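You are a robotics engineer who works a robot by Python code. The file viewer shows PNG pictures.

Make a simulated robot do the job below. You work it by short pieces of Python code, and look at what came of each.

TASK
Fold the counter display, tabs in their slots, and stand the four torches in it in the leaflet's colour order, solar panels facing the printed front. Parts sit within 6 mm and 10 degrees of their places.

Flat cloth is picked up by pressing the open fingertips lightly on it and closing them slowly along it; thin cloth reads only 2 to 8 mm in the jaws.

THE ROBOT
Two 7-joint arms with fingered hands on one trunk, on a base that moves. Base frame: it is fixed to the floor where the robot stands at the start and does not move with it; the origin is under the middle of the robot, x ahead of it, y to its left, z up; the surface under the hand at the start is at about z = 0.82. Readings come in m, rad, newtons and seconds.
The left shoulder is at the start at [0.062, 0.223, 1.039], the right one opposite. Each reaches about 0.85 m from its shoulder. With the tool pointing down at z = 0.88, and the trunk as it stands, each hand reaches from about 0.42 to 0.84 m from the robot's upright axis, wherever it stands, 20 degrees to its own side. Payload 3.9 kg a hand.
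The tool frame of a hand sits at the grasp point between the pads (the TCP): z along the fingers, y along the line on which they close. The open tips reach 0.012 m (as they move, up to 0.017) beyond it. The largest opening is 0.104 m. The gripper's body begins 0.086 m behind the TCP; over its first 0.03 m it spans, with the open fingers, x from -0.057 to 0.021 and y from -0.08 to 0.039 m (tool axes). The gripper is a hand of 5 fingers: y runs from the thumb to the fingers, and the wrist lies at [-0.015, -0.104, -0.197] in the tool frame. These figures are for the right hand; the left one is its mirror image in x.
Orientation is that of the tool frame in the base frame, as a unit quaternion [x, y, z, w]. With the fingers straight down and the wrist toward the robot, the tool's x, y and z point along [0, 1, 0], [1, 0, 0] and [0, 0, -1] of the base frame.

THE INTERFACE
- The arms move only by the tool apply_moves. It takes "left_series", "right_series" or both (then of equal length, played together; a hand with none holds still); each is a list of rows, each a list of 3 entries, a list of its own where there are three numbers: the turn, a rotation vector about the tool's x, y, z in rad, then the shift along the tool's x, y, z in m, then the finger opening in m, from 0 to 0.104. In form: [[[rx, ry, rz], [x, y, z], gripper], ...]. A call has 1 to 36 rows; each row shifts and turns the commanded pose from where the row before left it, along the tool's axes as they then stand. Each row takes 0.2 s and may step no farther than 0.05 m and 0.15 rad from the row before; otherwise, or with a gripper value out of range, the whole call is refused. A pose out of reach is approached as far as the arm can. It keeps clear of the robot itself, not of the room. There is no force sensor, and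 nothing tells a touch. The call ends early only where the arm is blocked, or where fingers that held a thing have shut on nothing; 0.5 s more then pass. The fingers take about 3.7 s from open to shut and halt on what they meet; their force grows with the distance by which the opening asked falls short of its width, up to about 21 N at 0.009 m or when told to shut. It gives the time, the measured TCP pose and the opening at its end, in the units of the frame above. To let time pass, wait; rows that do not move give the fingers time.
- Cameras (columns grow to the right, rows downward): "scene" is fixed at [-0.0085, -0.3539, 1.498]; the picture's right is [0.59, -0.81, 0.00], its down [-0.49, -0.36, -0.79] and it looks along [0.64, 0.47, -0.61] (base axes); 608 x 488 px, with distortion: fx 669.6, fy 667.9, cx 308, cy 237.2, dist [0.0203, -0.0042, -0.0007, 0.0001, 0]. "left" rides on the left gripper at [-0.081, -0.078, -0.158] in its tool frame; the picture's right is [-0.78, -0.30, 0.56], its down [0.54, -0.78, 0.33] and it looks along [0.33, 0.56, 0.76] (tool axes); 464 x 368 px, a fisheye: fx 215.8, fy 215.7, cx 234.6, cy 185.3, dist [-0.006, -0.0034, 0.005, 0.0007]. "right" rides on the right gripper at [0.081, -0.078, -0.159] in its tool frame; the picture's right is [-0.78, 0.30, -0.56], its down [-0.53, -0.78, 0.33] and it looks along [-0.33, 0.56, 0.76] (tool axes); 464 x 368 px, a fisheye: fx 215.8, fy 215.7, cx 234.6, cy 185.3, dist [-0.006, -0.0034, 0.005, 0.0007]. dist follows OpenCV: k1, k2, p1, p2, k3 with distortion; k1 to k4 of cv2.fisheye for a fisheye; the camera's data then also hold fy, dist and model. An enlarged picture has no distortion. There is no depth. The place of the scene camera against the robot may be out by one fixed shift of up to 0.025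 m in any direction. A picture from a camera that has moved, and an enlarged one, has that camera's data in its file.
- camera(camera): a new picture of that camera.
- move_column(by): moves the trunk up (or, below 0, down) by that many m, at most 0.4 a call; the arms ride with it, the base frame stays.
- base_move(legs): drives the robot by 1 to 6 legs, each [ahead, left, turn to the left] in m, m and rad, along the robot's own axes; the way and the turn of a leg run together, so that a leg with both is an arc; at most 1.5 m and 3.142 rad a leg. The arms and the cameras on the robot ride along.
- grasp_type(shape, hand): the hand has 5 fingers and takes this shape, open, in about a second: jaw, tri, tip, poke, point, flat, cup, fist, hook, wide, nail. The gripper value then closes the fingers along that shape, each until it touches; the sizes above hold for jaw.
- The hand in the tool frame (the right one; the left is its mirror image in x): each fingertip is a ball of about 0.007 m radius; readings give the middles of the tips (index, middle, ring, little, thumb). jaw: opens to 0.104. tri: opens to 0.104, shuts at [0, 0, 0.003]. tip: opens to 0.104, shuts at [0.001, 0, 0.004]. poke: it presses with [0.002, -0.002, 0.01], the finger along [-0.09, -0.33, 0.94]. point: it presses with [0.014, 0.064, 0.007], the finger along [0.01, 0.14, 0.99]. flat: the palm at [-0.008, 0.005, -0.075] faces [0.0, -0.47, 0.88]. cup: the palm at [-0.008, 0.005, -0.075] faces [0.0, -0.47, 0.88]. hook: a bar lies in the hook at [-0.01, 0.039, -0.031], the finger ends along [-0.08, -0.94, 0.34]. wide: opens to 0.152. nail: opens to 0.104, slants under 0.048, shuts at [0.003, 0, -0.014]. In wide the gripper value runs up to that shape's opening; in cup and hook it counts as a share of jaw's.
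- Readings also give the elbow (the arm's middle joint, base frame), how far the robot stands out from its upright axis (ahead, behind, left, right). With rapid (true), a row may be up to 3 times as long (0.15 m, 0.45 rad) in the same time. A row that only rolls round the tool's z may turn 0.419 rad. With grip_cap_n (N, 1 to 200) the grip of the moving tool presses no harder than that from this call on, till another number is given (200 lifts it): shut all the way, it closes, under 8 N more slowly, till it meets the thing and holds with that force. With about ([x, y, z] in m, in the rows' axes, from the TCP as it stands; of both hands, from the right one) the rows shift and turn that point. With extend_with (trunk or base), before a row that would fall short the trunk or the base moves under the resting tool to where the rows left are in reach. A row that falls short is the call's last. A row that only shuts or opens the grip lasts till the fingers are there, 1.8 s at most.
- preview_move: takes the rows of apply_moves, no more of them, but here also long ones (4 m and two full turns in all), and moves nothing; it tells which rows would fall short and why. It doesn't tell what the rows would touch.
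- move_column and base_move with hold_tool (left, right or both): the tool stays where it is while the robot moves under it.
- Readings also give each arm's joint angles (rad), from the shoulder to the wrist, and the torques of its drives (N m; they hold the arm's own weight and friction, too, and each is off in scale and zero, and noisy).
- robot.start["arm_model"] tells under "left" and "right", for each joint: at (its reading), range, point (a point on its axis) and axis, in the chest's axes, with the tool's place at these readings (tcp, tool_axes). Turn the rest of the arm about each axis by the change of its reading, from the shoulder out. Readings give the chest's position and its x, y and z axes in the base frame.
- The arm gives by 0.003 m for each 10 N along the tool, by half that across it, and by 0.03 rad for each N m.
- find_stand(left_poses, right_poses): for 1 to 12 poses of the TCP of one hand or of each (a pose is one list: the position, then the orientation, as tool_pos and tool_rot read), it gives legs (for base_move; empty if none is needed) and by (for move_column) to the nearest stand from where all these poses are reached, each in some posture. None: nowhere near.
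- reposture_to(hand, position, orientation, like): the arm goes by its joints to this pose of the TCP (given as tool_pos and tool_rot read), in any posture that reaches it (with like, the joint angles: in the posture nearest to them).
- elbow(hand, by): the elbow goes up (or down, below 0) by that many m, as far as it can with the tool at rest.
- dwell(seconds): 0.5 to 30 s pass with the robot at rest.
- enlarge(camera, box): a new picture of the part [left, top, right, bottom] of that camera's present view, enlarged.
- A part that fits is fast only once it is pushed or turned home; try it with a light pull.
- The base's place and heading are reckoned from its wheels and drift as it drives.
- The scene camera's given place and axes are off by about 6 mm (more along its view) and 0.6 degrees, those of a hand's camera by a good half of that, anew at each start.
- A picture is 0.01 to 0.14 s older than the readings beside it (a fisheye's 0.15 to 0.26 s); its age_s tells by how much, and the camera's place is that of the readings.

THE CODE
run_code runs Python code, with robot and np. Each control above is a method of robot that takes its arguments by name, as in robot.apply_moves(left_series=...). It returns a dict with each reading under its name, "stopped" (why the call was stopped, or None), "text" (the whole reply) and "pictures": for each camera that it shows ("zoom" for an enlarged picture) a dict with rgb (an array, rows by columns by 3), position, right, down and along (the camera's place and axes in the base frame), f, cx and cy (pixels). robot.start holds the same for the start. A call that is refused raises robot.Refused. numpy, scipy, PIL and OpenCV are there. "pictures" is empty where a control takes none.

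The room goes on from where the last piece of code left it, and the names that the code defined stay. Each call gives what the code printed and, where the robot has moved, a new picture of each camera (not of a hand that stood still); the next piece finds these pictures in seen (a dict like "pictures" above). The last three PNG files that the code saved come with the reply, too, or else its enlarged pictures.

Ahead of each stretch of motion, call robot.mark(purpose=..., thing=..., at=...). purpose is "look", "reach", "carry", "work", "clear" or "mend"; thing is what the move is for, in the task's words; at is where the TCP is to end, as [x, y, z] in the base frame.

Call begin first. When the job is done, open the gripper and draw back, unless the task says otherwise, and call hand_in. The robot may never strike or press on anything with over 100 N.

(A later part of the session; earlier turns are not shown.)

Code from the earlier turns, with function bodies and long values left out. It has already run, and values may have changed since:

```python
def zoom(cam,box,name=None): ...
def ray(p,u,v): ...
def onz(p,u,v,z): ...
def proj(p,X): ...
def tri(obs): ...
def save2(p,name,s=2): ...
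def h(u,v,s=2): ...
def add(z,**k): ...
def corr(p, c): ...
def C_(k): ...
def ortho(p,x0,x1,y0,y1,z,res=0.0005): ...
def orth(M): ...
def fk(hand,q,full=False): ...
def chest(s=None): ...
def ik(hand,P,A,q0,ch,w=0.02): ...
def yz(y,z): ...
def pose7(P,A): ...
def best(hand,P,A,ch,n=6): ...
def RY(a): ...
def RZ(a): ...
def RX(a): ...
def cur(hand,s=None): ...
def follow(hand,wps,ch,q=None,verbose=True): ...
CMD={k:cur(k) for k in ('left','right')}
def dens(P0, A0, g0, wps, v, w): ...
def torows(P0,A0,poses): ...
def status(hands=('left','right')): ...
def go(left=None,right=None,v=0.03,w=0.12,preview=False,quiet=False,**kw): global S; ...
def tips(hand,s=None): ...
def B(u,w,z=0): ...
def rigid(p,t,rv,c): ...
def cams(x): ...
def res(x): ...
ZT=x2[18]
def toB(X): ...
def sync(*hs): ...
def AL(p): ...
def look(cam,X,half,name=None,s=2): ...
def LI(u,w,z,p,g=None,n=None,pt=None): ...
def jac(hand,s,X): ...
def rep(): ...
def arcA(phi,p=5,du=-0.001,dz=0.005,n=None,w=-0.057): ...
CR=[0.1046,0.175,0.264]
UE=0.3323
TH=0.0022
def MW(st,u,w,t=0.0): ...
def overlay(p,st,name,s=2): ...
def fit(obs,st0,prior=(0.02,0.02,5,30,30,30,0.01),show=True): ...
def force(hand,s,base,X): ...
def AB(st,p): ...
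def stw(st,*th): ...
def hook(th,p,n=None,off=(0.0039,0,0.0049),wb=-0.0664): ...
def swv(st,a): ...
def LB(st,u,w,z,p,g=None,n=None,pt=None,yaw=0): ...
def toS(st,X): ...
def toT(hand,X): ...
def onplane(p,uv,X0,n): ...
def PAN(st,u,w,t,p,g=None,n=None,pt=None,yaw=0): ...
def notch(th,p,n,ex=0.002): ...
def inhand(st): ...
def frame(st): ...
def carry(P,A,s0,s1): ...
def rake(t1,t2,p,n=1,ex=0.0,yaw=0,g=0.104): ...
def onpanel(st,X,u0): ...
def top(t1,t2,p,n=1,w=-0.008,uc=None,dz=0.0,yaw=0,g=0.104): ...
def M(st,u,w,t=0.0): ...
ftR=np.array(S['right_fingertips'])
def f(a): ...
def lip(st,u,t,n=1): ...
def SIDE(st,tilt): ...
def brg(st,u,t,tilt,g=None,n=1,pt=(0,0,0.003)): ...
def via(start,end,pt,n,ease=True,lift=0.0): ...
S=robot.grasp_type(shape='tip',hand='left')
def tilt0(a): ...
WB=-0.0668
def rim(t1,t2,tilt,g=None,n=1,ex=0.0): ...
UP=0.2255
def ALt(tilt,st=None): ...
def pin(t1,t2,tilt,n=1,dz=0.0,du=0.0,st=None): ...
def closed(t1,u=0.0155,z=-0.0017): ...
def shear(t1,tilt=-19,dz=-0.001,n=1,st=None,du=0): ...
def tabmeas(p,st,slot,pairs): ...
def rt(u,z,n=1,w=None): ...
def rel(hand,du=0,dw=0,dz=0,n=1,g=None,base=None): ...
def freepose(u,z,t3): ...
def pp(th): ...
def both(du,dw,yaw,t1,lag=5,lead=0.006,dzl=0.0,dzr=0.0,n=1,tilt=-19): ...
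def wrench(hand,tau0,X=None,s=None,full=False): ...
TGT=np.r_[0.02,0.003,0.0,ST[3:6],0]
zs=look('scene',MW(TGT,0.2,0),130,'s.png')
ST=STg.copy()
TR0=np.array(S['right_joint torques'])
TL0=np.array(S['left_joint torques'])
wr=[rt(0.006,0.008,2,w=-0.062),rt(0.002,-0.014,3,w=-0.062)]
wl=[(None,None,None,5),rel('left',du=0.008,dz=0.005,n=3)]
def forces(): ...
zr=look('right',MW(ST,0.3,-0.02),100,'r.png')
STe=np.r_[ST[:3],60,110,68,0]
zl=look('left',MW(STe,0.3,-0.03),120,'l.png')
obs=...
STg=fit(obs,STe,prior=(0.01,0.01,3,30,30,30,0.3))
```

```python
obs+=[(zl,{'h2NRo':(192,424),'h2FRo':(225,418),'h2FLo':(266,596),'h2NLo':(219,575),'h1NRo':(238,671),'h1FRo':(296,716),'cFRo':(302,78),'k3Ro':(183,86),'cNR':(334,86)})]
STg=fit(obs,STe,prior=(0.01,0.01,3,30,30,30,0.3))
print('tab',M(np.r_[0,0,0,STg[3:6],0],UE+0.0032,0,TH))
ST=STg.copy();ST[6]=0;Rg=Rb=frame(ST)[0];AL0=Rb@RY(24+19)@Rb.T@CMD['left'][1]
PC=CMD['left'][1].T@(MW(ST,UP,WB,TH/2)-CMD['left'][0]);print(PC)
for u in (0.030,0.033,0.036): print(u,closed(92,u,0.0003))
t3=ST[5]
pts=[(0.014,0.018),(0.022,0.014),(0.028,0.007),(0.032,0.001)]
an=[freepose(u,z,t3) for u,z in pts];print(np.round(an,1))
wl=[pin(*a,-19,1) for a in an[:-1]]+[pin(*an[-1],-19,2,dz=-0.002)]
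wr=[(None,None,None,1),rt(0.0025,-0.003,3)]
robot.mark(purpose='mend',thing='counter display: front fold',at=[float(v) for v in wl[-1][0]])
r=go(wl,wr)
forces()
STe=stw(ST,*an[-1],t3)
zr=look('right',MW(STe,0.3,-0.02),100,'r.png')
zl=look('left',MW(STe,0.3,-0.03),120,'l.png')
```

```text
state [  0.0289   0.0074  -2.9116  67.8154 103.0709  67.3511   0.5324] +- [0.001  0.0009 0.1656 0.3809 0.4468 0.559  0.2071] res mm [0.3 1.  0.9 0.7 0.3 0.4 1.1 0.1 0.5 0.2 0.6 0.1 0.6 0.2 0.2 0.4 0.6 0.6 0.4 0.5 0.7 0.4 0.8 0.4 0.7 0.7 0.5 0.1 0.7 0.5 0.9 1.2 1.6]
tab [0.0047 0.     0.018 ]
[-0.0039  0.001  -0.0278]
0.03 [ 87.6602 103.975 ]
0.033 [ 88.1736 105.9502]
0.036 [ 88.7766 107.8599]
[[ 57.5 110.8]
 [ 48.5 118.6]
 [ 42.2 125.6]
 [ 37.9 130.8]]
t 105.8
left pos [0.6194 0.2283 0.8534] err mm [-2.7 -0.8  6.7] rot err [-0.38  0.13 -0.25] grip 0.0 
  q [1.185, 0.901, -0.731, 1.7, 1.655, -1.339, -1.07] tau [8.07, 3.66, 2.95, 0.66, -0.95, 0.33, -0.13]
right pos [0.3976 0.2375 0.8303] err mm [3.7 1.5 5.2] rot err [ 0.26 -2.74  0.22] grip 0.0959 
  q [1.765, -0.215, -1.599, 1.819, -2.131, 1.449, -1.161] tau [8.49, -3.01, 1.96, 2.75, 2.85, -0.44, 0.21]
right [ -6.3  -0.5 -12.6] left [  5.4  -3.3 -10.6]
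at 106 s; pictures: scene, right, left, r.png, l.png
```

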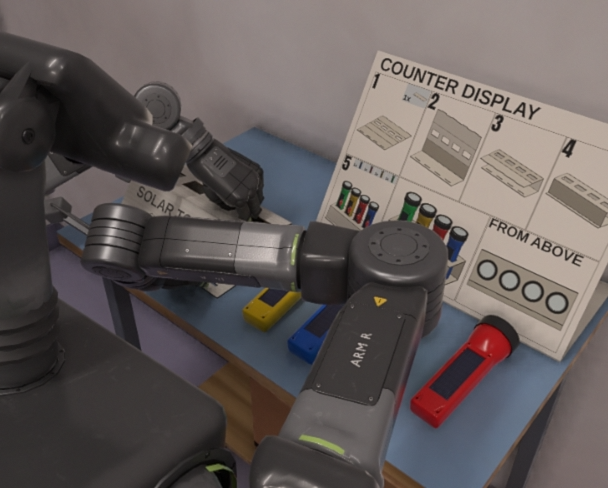

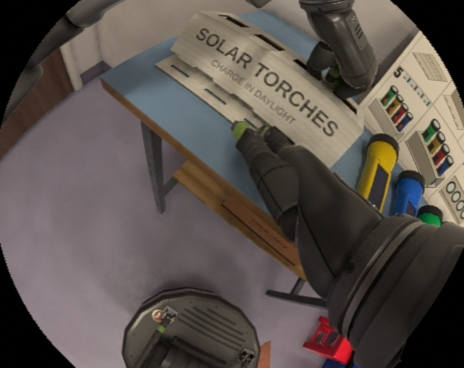

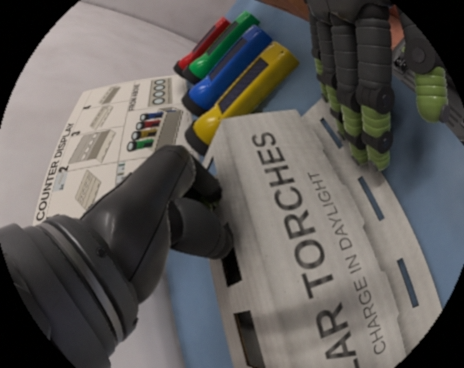

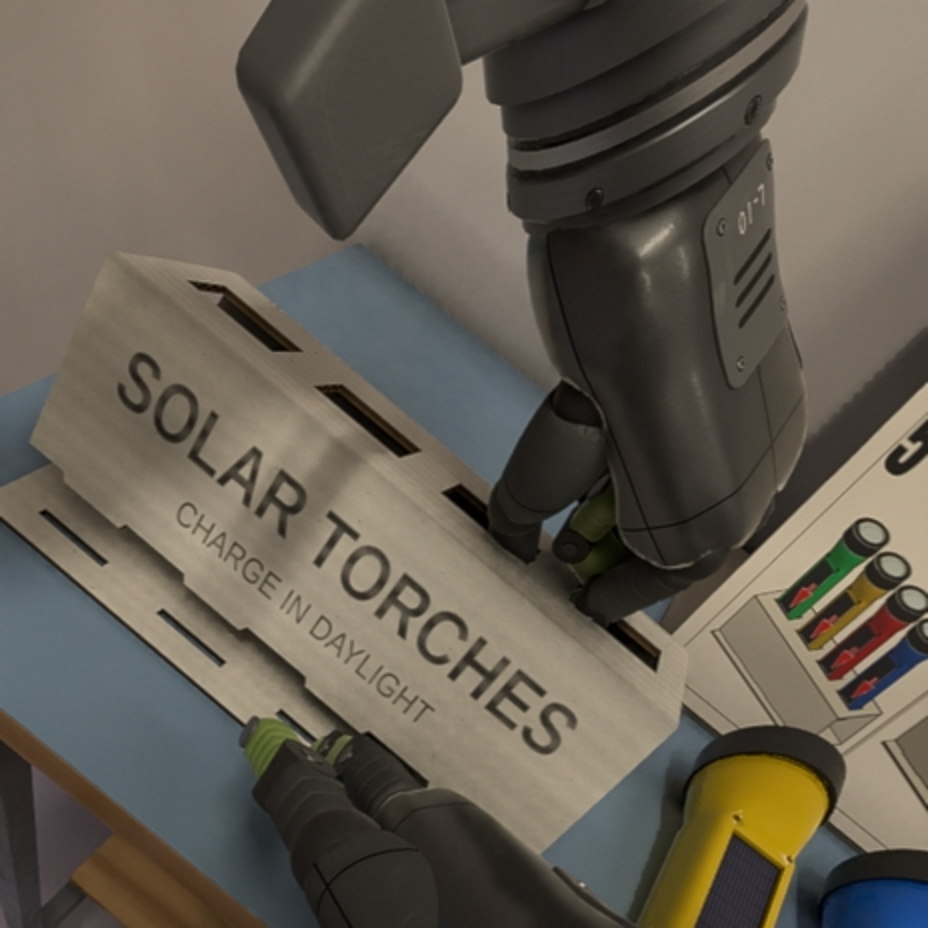

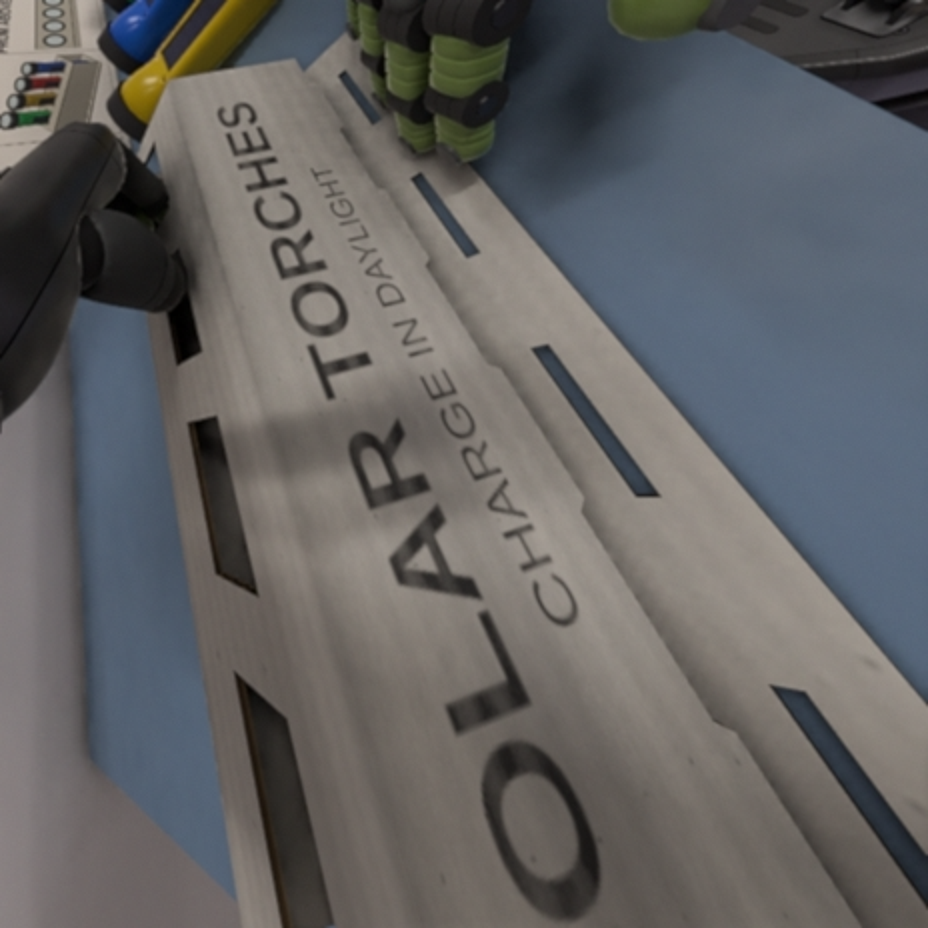

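```python
obs=[(zr,{'cFLo':(28,441),'k3Lo':(111,252),'k2Lo':(236,273),'k2Ro':(688,652),'h1FLo':(185,280),'h1NLo':(223,285),'h1NRo':(302,350),'h1FRo':(273,352),'h2FLo':(314,386),'h2NLo':(342,385),'h2NRo':(423,452),'h2FRo':(403,458),'h3FLo':(442,491),'h3NLo':(462,483),'h4NRo':(659,652),'h4FRo':(657,672),'s1NL':(37,513),'s1FL':(46,509),'s1NR':(101,566),'s1FR':(109,561),'s2NL':(155,612),'s2FL':(163,607),'s2NR':(220,667),'s2FR':(227,661),'s3NL':(275,714),'s3FL':(283,708)}),
(zl,{'h2NRo':(188,423),'h2FRo':(216,416),'h2FLo':(258,597),'h2NLo':(216,573),'h1NRo':(234,671),'h1FRo':(288,719),'cFRo':(297,60),'k3Ro':(171,80),'s1FR':(770,685),'s1NR':(806,691),'s2FR':(530,349),'s2NR':(549,344),'s2NL':(662,497),'s2FL':(637,497),'s3FR':(411,178),'s3NR':(421,172),'s3NL':(481,254),'s3FL':(467,258),'s4FR':(337,74),'s4NR':(345,70),'s4FL':(373,125)})]
STg=fit(obs,STe,prior=(0.01,0.01,3,30,30,30,0.5))
print('tab',M(np.r_[0,0,0,STg[3:6],0],UE+0.0032,0,TH))
print('pinch in measured tool',toT('left',MW(STg,UP,WB,TH/2)))
print(np.round([toS(STg,x) for x in tips('right')],4));print(np.round([toS(STg,x) for x in tips('left')],4))
print('cmd mid tip',toS(STg,CMD['right'][0]+CMD['right'][1]@ftR[1]))
fl=np.array(S['left_fingertips'])
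def backgap(P,A,st):
    t=np.radians(st[3]);o=[]
    for i in (0,4):
        x=toS(st,P+A@fl[i]);o.append(-(x[0]-CR[0])*np.sin(t)+x[2]*np.cos(t))
    return np.round(o,4)
print('now',backgap(*cur('left'),STg))
for u in (0.020,0.022,0.024,0.026,0.028):
    a=freepose(u,0.001,STg[5])
    print(u,a.round(1),[backgap(*pin(*a,tl,st=STg)[:2],stw(STg,*a,67)) for tl in (-19,-12)],closed(97,u+0.001,0.0003).round(1))
```

```text
state [  0.0275   0.0062  -2.4969  41.3618 125.6294  65.2575  -0.0517] +- [0.0009 0.0009 0.1411 0.5226 0.4678 0.5656 0.2403] res mm [0.7 0.5 0.7 0.3 0.3 0.6 0.9 0.7 0.5 0.6 0.7 1.6 0.8 0.3 1.2 0.8 0.6 0.7 0.4 0.4 0.5 0.3 0.5 0.5 0.4 0.6 0.3 0.8 0.5 0.2 0.2 0.1 0.9 1.4 0.1 0.4 0.5
 0.3 0.4 0.3 0.1 0.1 0.3 0.3 0.8 0.5 0.3]
tab [0.0261 0.     0.0096]
pinch in measured tool [-0.0045  0.0006 -0.0279]
[[-0.007  -0.0431  0.0216]
 [ 0.0036 -0.0606  0.0052]
 [ 0.0024 -0.0858  0.0052]
 [-0.0067 -0.114   0.0183]
 [-0.0467 -0.0332  0.0563]]
[[ 0.1211 -0.0692  0.027 ]
 [ 0.11   -0.0631  0.0902]
 [ 0.1232 -0.0598  0.1021]
 [ 0.133  -0.0567  0.1105]
 [ 0.12   -0.0602  0.0288]]
cmd mid tip [ 0.0034 -0.0633 -0.003 ]
now [0.0094 0.0114]
0.02 [ 56.  120.2] [array([0.0162, 0.0182]), array([0.0186, 0.0205])] [ 81.9 102.3]
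0.022 [ 53.  122.1] [array([0.0144, 0.0165]), array([0.0166, 0.0186])] [ 82.2 103.7]
0.024 [ 49.9 124.2] [array([0.0125, 0.0146]), array([0.0146, 0.0166])] [ 82.5 105. ]
0.026 [ 46.5 126.3] [array([0.0106, 0.0127]), array([0.0124, 0.0144])] [ 82.9 106.3]
0.028 [ 42.8 128.6] [array([0.0085, 0.0107]), array([0.0101, 0.0122])] [ 83.3 107.6]
at 106 s; pictures: none, as the robot has not moved
```

```python
ST=STg.copy();ST[6]=0;Rg=Rb=frame(ST)[0];AL0=Rb@RY(24+19)@Rb.T@CMD['left'][1]
PC=np.array([-0.004,0.0008,-0.0275])
def sh2(t1,ut,dz=-0.003,n=1,zt=0.0003): return pin(t1,closed(t1,ut,zt)[0],-19,n,dz=dz)
wl=[pin(46,124,-19,1),pin(50,124.2,-19,1,dz=-0.001),sh2(55,0.025,-0.0025)]+[sh2(t,0.025) for t in (63,72,81,90,95,98)]
robot.mark(purpose='work',thing='counter display: front fold',at=[float(v) for v in wl[-1][0]])
r=go(wl)
forces()
STe=stw(ST,98,*closed(98,0.025,0.0003))
zr=look('right',MW(STe,0.3,-0.02),105,'r.png')
zl=look('left',MW(STe,0.3,-0.03),120,'l.png')
zs=look('scene',MW(STe,0.2,0),130,'s.png')
```

```text
t 108.0
left pos [0.5565 0.2348 0.8654] err mm [1.4 0.3 2.6] rot err [-0.4  -0.32 -0.13] grip 0.0 
  q [1.098, 1.084, -0.679, 1.962, 1.724, -1.269, -0.97] tau [7.25, 5.15, 5.07, 2.61, 0.86, -0.27, 0.26]
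right [  1.7   0.2 -10.4] left [-3.2 -0.3 -5.7]
at 108 s; pictures: scene, left, r.png, l.png, s.png
```

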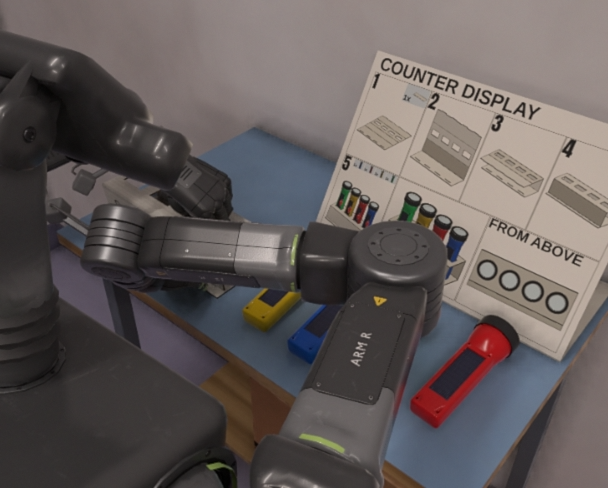

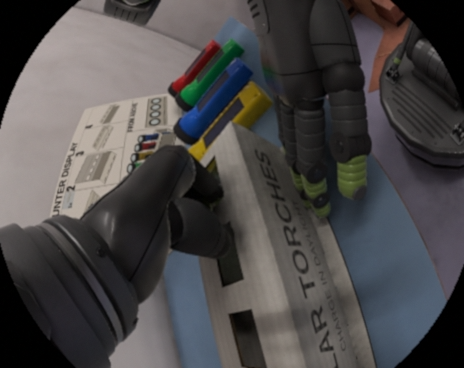

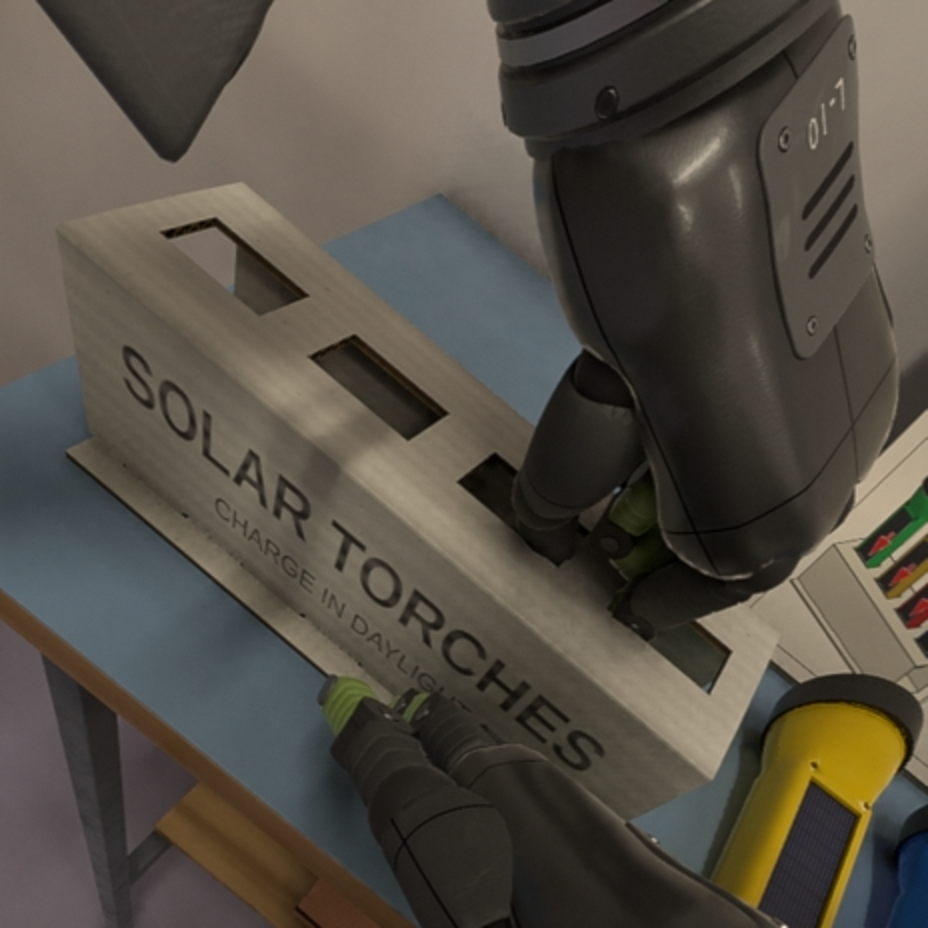

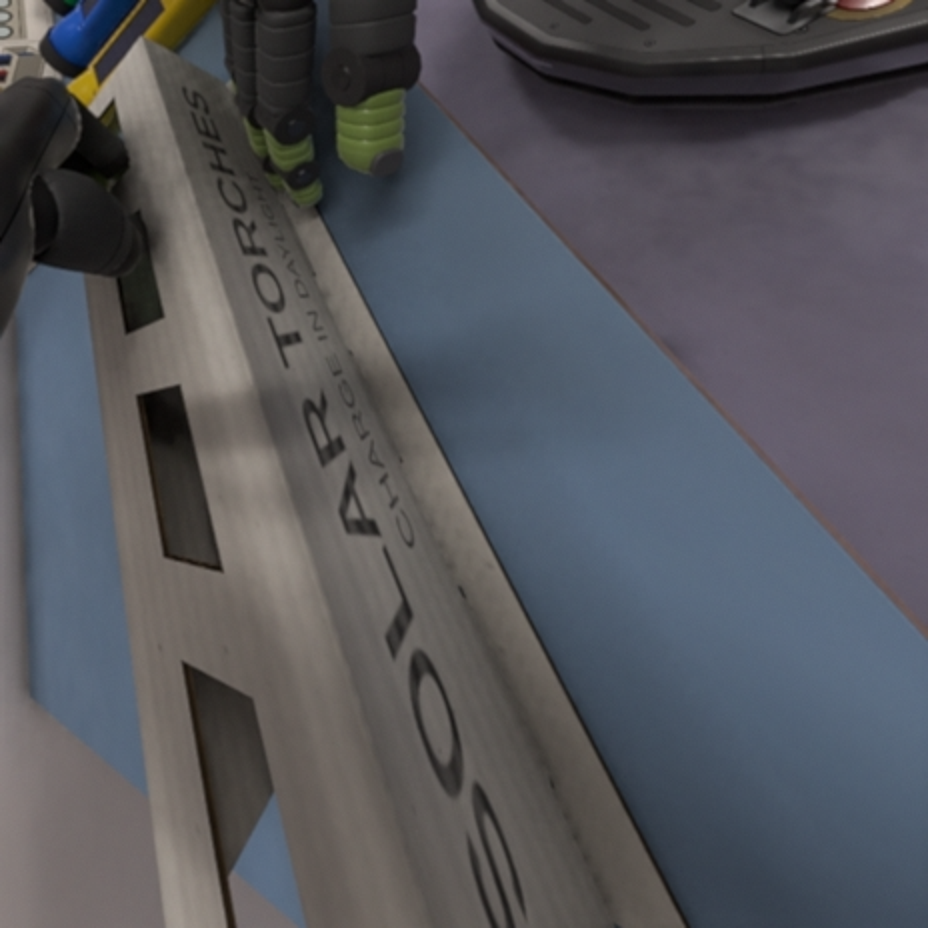

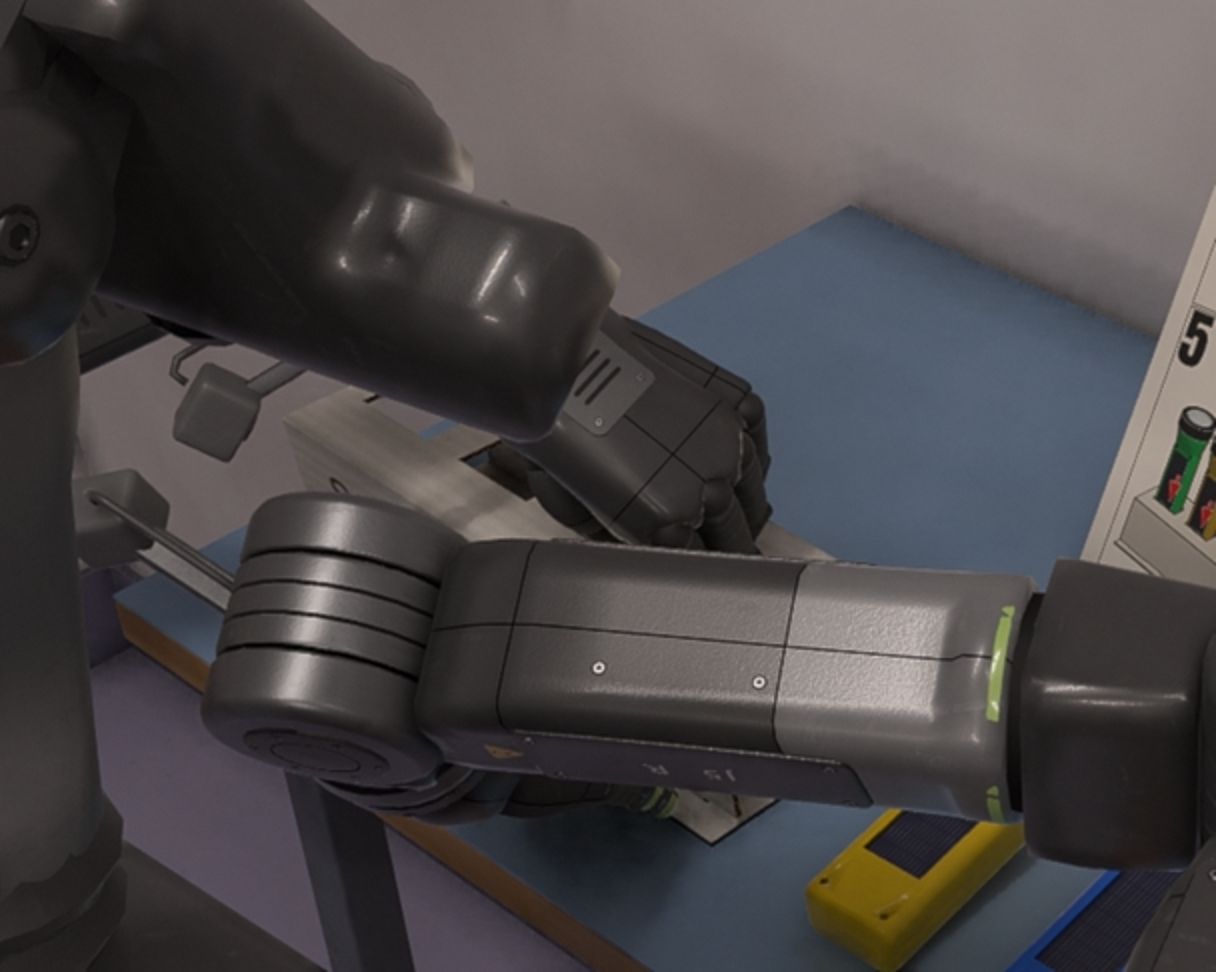

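```python
obs=[(zr,{'cFLo':(89,431),'cNL':(65,451),'k3Lo':(58,229),'k2Lo':(242,182),'k2Ro':(780,639),'k3Ro':(713,780),'h1FLo':(160,234),'h1NLo':(216,215),'h1NRo':(311,296),'h1FRo':(260,317),'h2FLo':(307,358),'h2NLo':(354,333),'h2NRo':(450,413),'h2FRo':(408,442),'h3FLo':(456,482),'h3NLo':(497,451),'h3FRo':(558,568),'h4FLo':(608,608),'h4NRo':(733,652),'h4FRo':(709,695)}),
(zl,{'h2NRo':(135,395),'h2FRo':(180,384),'h2FLo':(224,573),'h2NLo':(164,557),'h1NRo':(182,660),'h1FRo':(253,699),'k3Ro':(140,37),'h3FLo':(164,318),'h3NLo':(126,334)}),
(zs,{'cNR':(712,844),'k3Lo':(285,419),'h1FLo':(362,400),'h2FLo':(459,459)})]
STg=fit(obs,stw(ST,95,85,95),prior=(0.01,0.01,3,30,30,30,3))
print('tab',M(np.r_[0,0,0,STg[3:6],0],UE+0.0032,0,TH))
print('pinch in measured tool',toT('left',MW(STg,UP,WB,TH/2)))
print(np.round([toS(STg,x) for x in tips('right')],4))
b1=look('right',MW(STg,0.016,0.105),20,'r.png')
s1=look('scene',MW(STg,0.03,-0.125),30,'s.png')
c1=look('left',MW(STg,0.012,-0.04),34,'l.png')
```

```text
state [ 0.027   0.0065 -2.6251 96.0172 82.9624 96.6228 -0.    ] +- [0.0008 0.0007 0.1264 0.4336 0.5316 0.5501 0.3743] res mm [0.7 0.1 1.2 0.7 1.7 0.5 0.5 0.5 0.6 0.4 0.2 0.3 0.3 0.2 0.5 0.7 0.4 0.8 0.3 0.7 0.3 0.2 0.  0.2 0.2 0.  0.5 0.5 0.4 0.2 0.9 0.7 0.5]
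tab [ 0.0141  0.     -0.0008]
pinch in measured tool [-0.0031  0.0013 -0.0286]
[[-0.0088 -0.0441  0.0184]
 [ 0.003  -0.0613  0.0054]
 [ 0.0035 -0.0848  0.0055]
 [-0.0087 -0.115   0.0152]
 [-0.0481 -0.0341  0.0534]]
at 108 s; pictures: r.png, s.png, l.png
```

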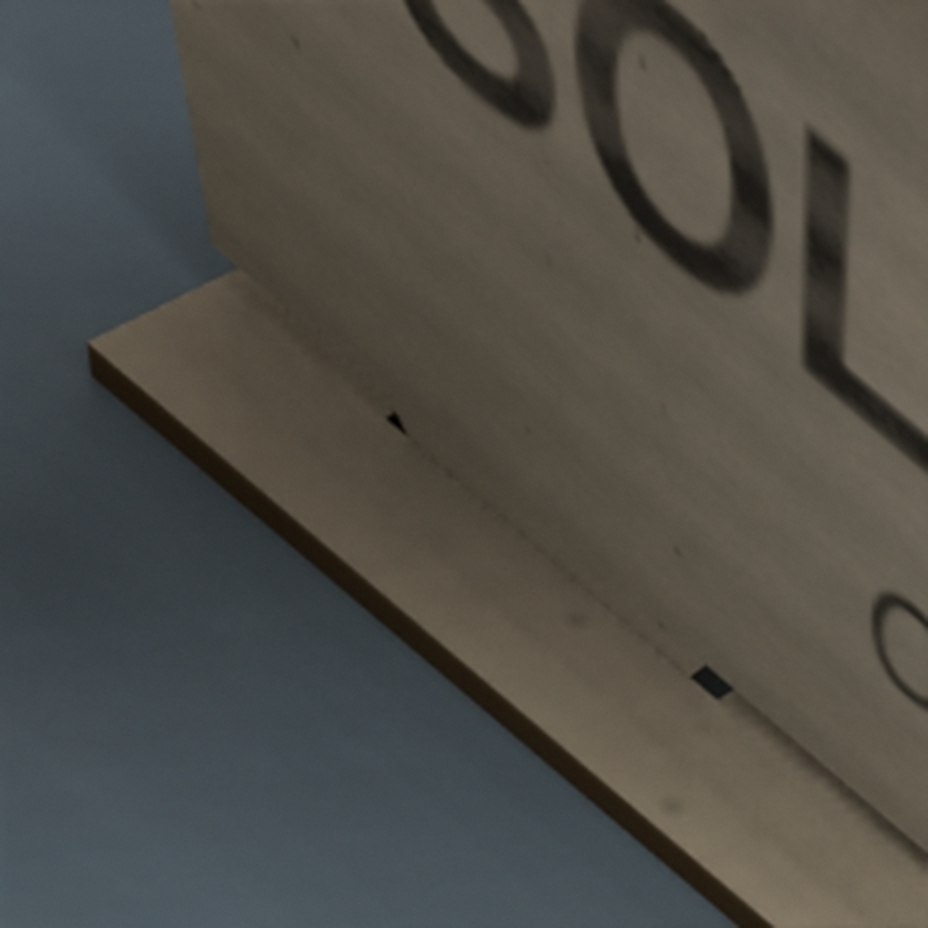

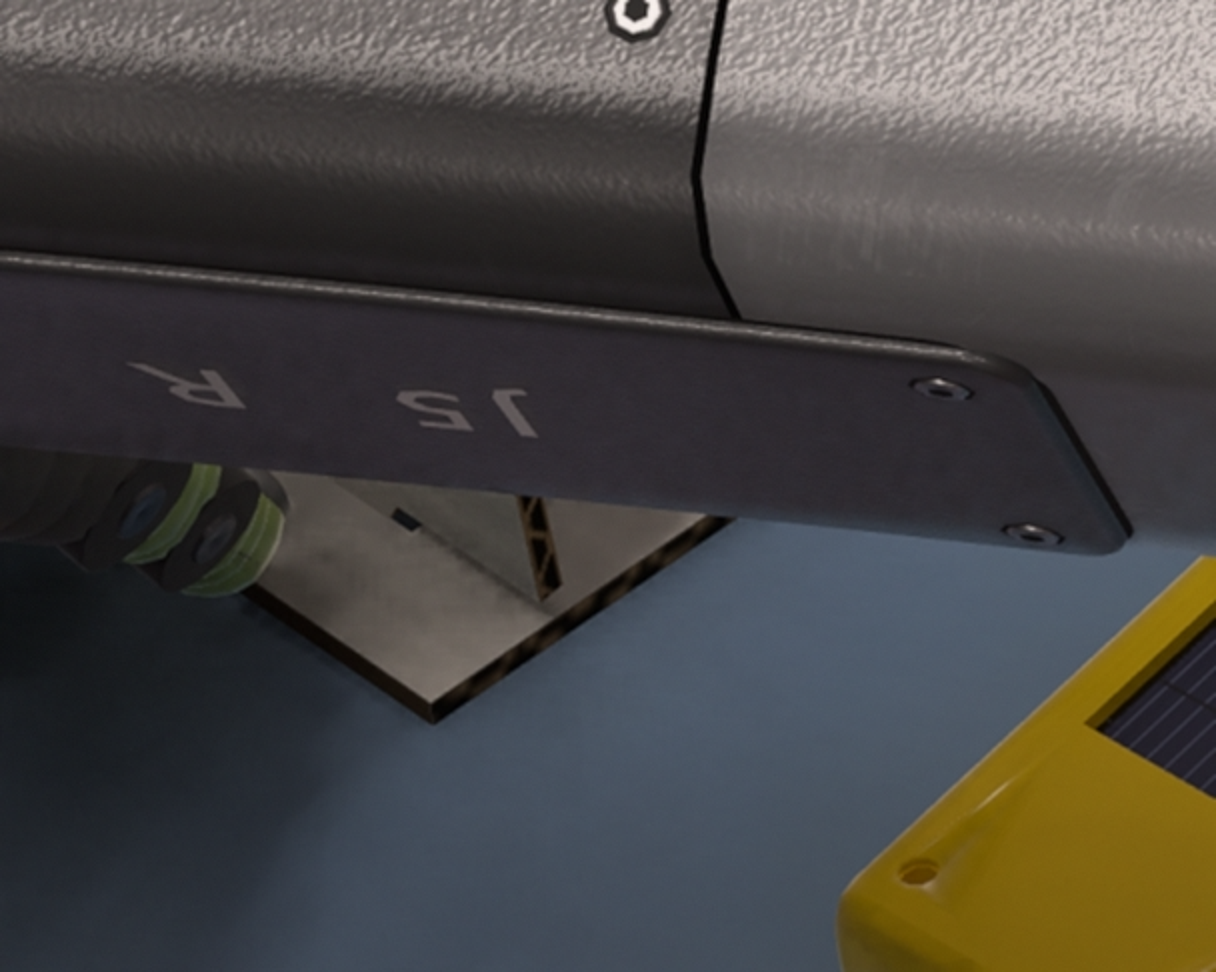

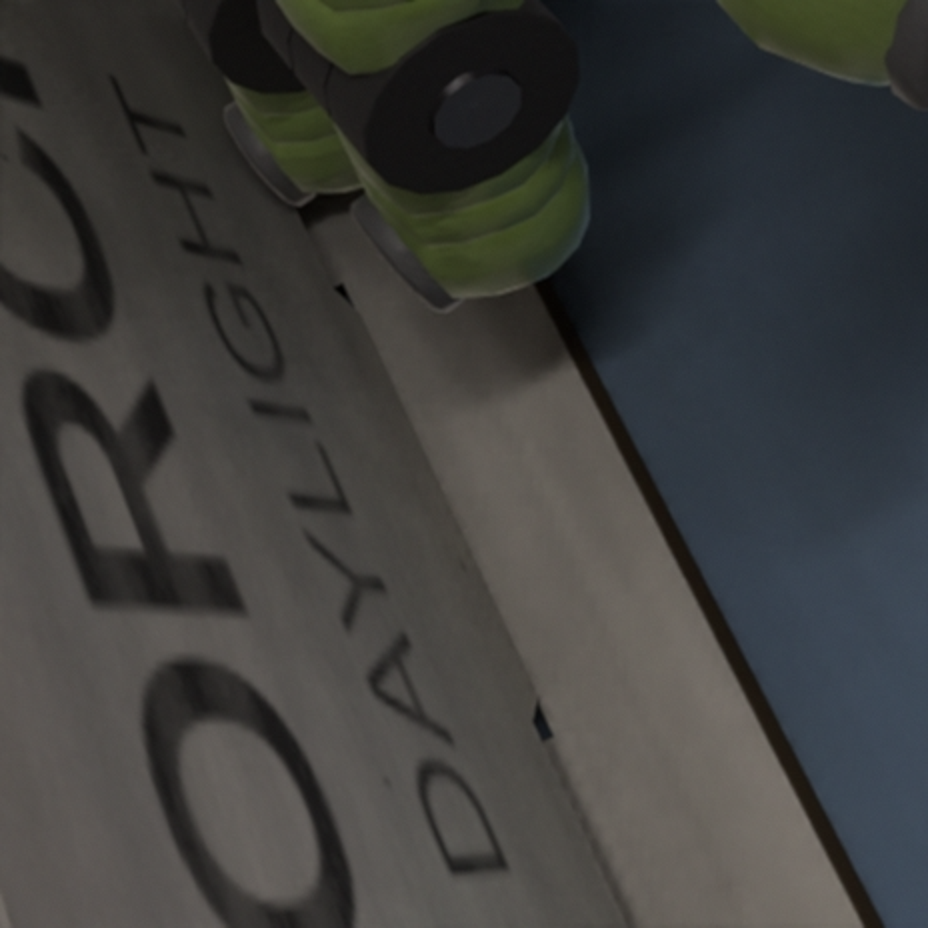

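```python
def onw(p,uv,st,w):
    o,d=ray(p,*h(*uv));o2=toS(st,o);d2=toS(st,o+d)-o2;return o2+d2*(w-o2[1])/d2[1]
c=toS(STg,onz(b1,*h(87,343),ZT));print('corner',c,'shoulder',onw(b1,(212,241),STg,c[1])-[c[0],0,0])
c=toS(STg,onz(s1,*h(432,704),ZT));print('corner',c,'shoulder',onw(s1,(541,602),STg,c[1])-[c[0],0,0],onw(s1,(563,587),STg,c[1])-[c[0],0,0])
wl=[sh2(91.3,0.025,dz=-0.003,n=3)]
robot.mark(purpose='work',thing='counter display: square it up',at=[float(v) for v in wl[-1][0]])
r=go(wl)
forces()
STe=stw(STg,90,90,90)
zr=look('right',MW(STe,0.3,-0.02),105,'r.png')
zl=look('left',MW(STe,0.3,-0.03),120,'l.png')
zs=look('scene',MW(STe,0.2,0),130,'s.png')
```

```text
corner [0.0018 0.1353 0.    ] shoulder [0.0134 0.1353 0.0032]
corner [ 0.0001 -0.1335  0.    ] shoulder [ 0.0133 -0.1335  0.0031] [ 0.016  -0.1335  0.0031]
t 109.1
left pos [0.5627 0.2342 0.8659] err mm [-0.6  0.4  1.8] rot err [-0.49 -0.32 -0.26] grip 0.0 
  q [1.112, 1.063, -0.686, 1.932, 1.719, -1.281, -0.981] tau [8.55, 4.89, 5.69, 2.35, 0.56, 0.21, 0.17]
right [  1.8  -0.1 -10.3] left [-1.1 -0.8 -4.2]
at 109 s; pictures: scene, left, r.png, l.png, s.png
```

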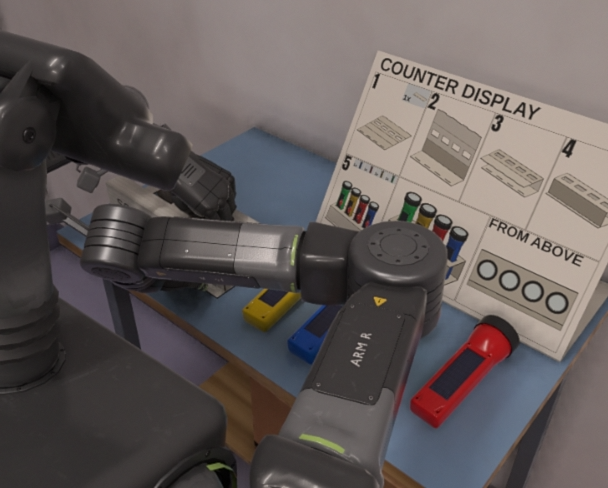

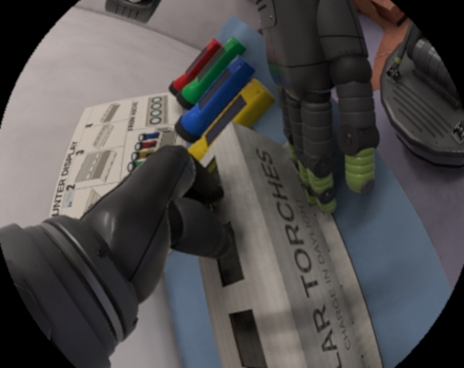

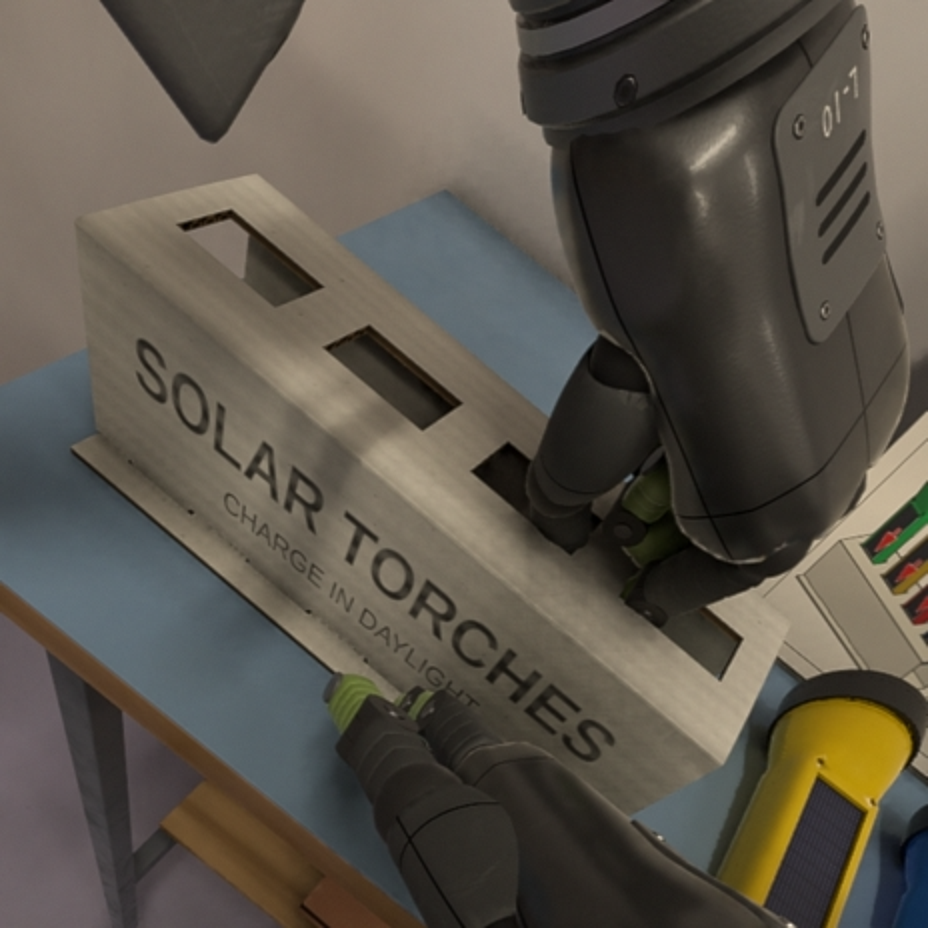

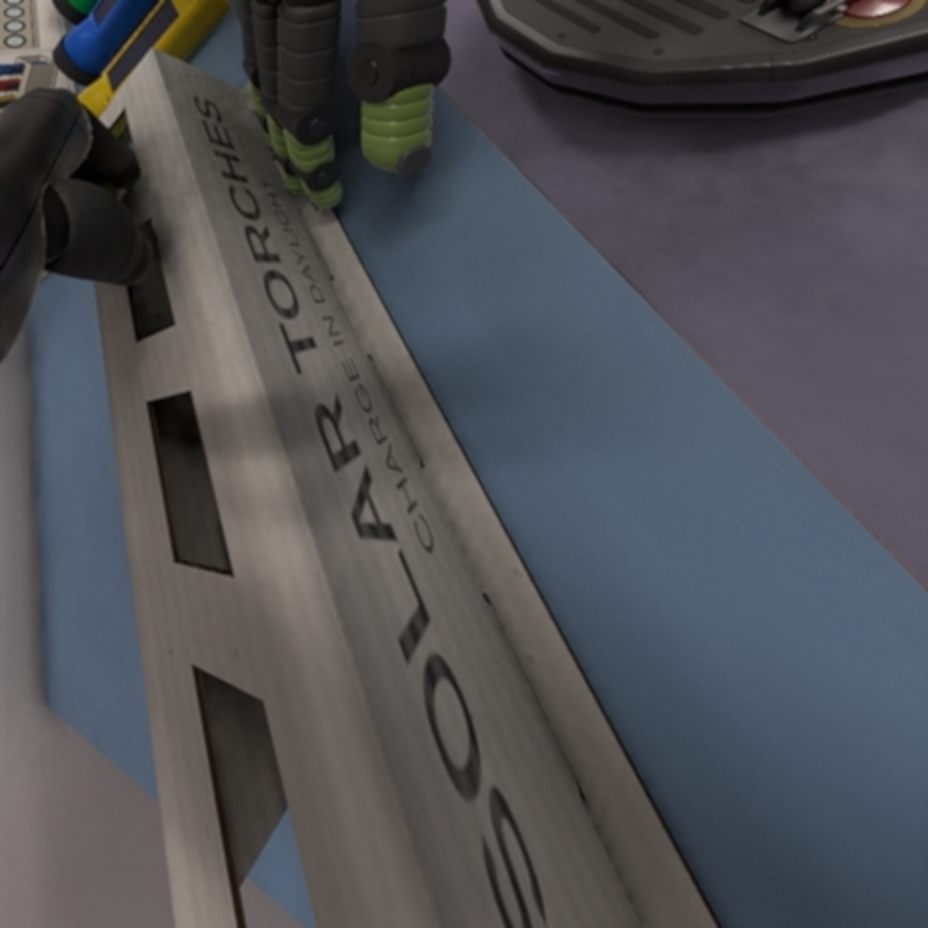

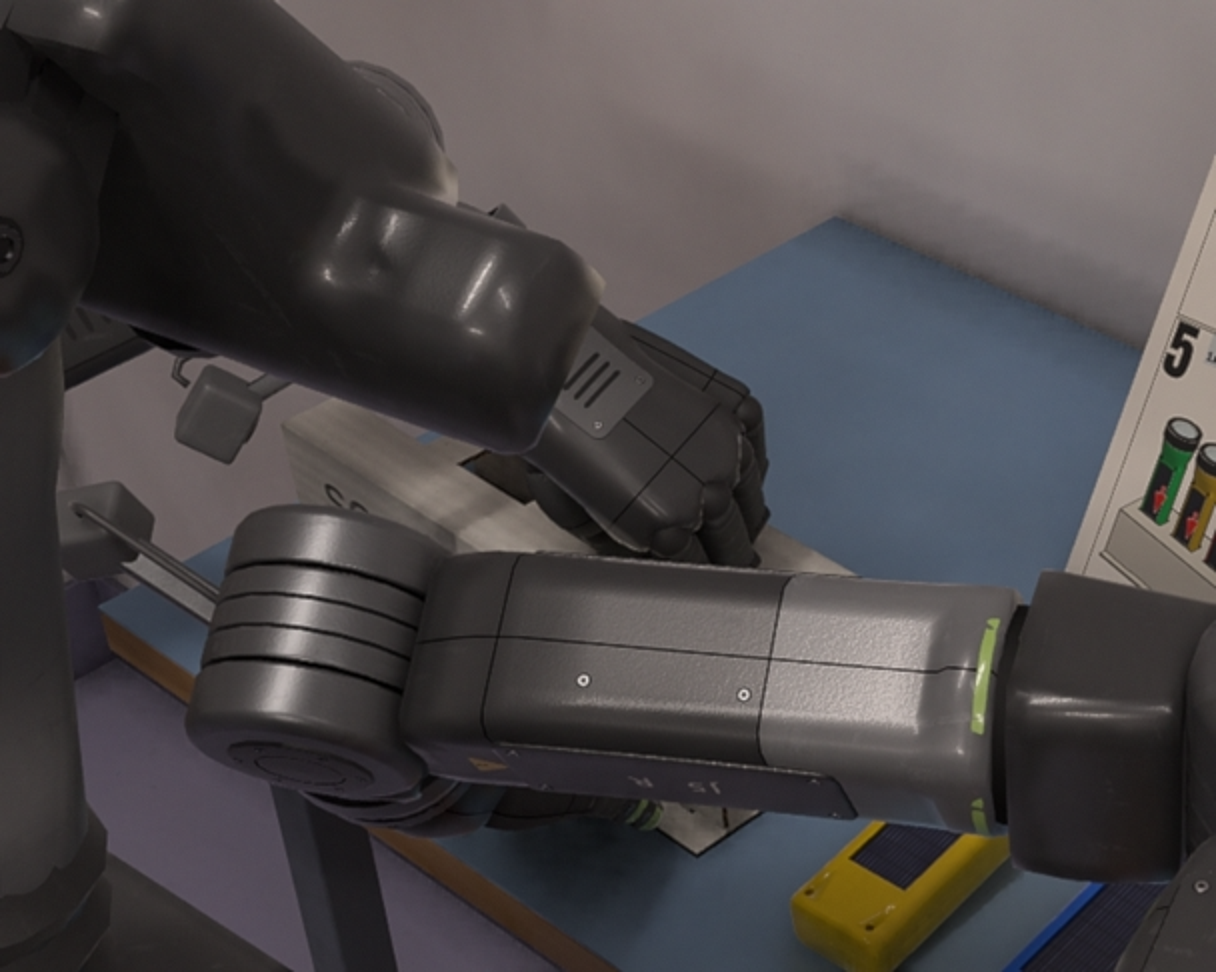

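```python
obs=[(zr,{'cFLo':(95,429),'cNL':(70,447),'k3Lo':(75,220),'k2Lo':(257,174),'k2Ro':(790,624),'k3Ro':(725,763),'h1FLo':(176,226),'h1NLo':(231,207),'h1NRo':(325,288),'h1FRo':(276,308),'h2FLo':(323,349),'h2NLo':(369,324),'h2NRo':(464,403),'h2FRo':(422,432),'h3FLo':(470,471),'h3NLo':(511,440),'h3FRo':(570,556),'h4FLo':(621,596),'h4NRo':(745,638),'h4FRo':(721,682)}),
(zl,{'h2NRo':(146,403),'h2FRo':(191,390),'h2FLo':(234,577),'h2NLo':(174,562),'h1NRo':(191,664),'h1FRo':(264,701),'k3Ro':(153,48),'h3FLo':(175,325),'h3NLo':(137,342)}),
(zs,{'cNR':(697,856),'k3Lo':(282,425),'h2FLo':(458,464)})]
STg=fit(obs,stw(STg,90,90,90),prior=(0.002,0.002,1,30,30,30,0.1))
print('tab',M(np.r_[0,0,0,STg[3:6],0],UE+0.0032,0,TH))
print('pinch in measured tool',toT('left',MW(STg,UP,WB,TH/2)))
print(np.round([toS(STg,x) for x in tips('right')],4))
b1=look('right',MW(STg,0.016,0.105),20,'r.png')
s1=look('scene',MW(STg,0.03,-0.125),30,'s.png')
c1=look('left',MW(STg,0.012,-0.05),30,'l.png')
```

```text
state [ 0.0274  0.0065 -2.7348 91.1668 88.3402 91.5618 -0.005 ] +- [0.0007 0.0007 0.1299 0.4158 0.5132 0.5659 0.0965] res mm [0.5 0.2 1.1 0.5 1.3 0.2 0.3 0.3 0.5 0.5 0.4 0.1 0.3 0.1 0.4 0.9 0.4 0.6 0.4 0.2 0.4 0.3 0.2 0.1 0.3 0.2 1.  0.5 0.3 0.1 1.1 1. ]
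tab [ 0.0144  0.     -0.0015]
pinch in measured tool [-0.0033  0.0015 -0.0281]
[[-0.0094 -0.0443  0.0184]
 [ 0.0036 -0.0607  0.0054]
 [ 0.003  -0.085   0.0055]
 [-0.0091 -0.1151  0.0152]
 [-0.0487 -0.0344  0.0534]]
at 109 s; pictures: r.png, s.png, l.png
```

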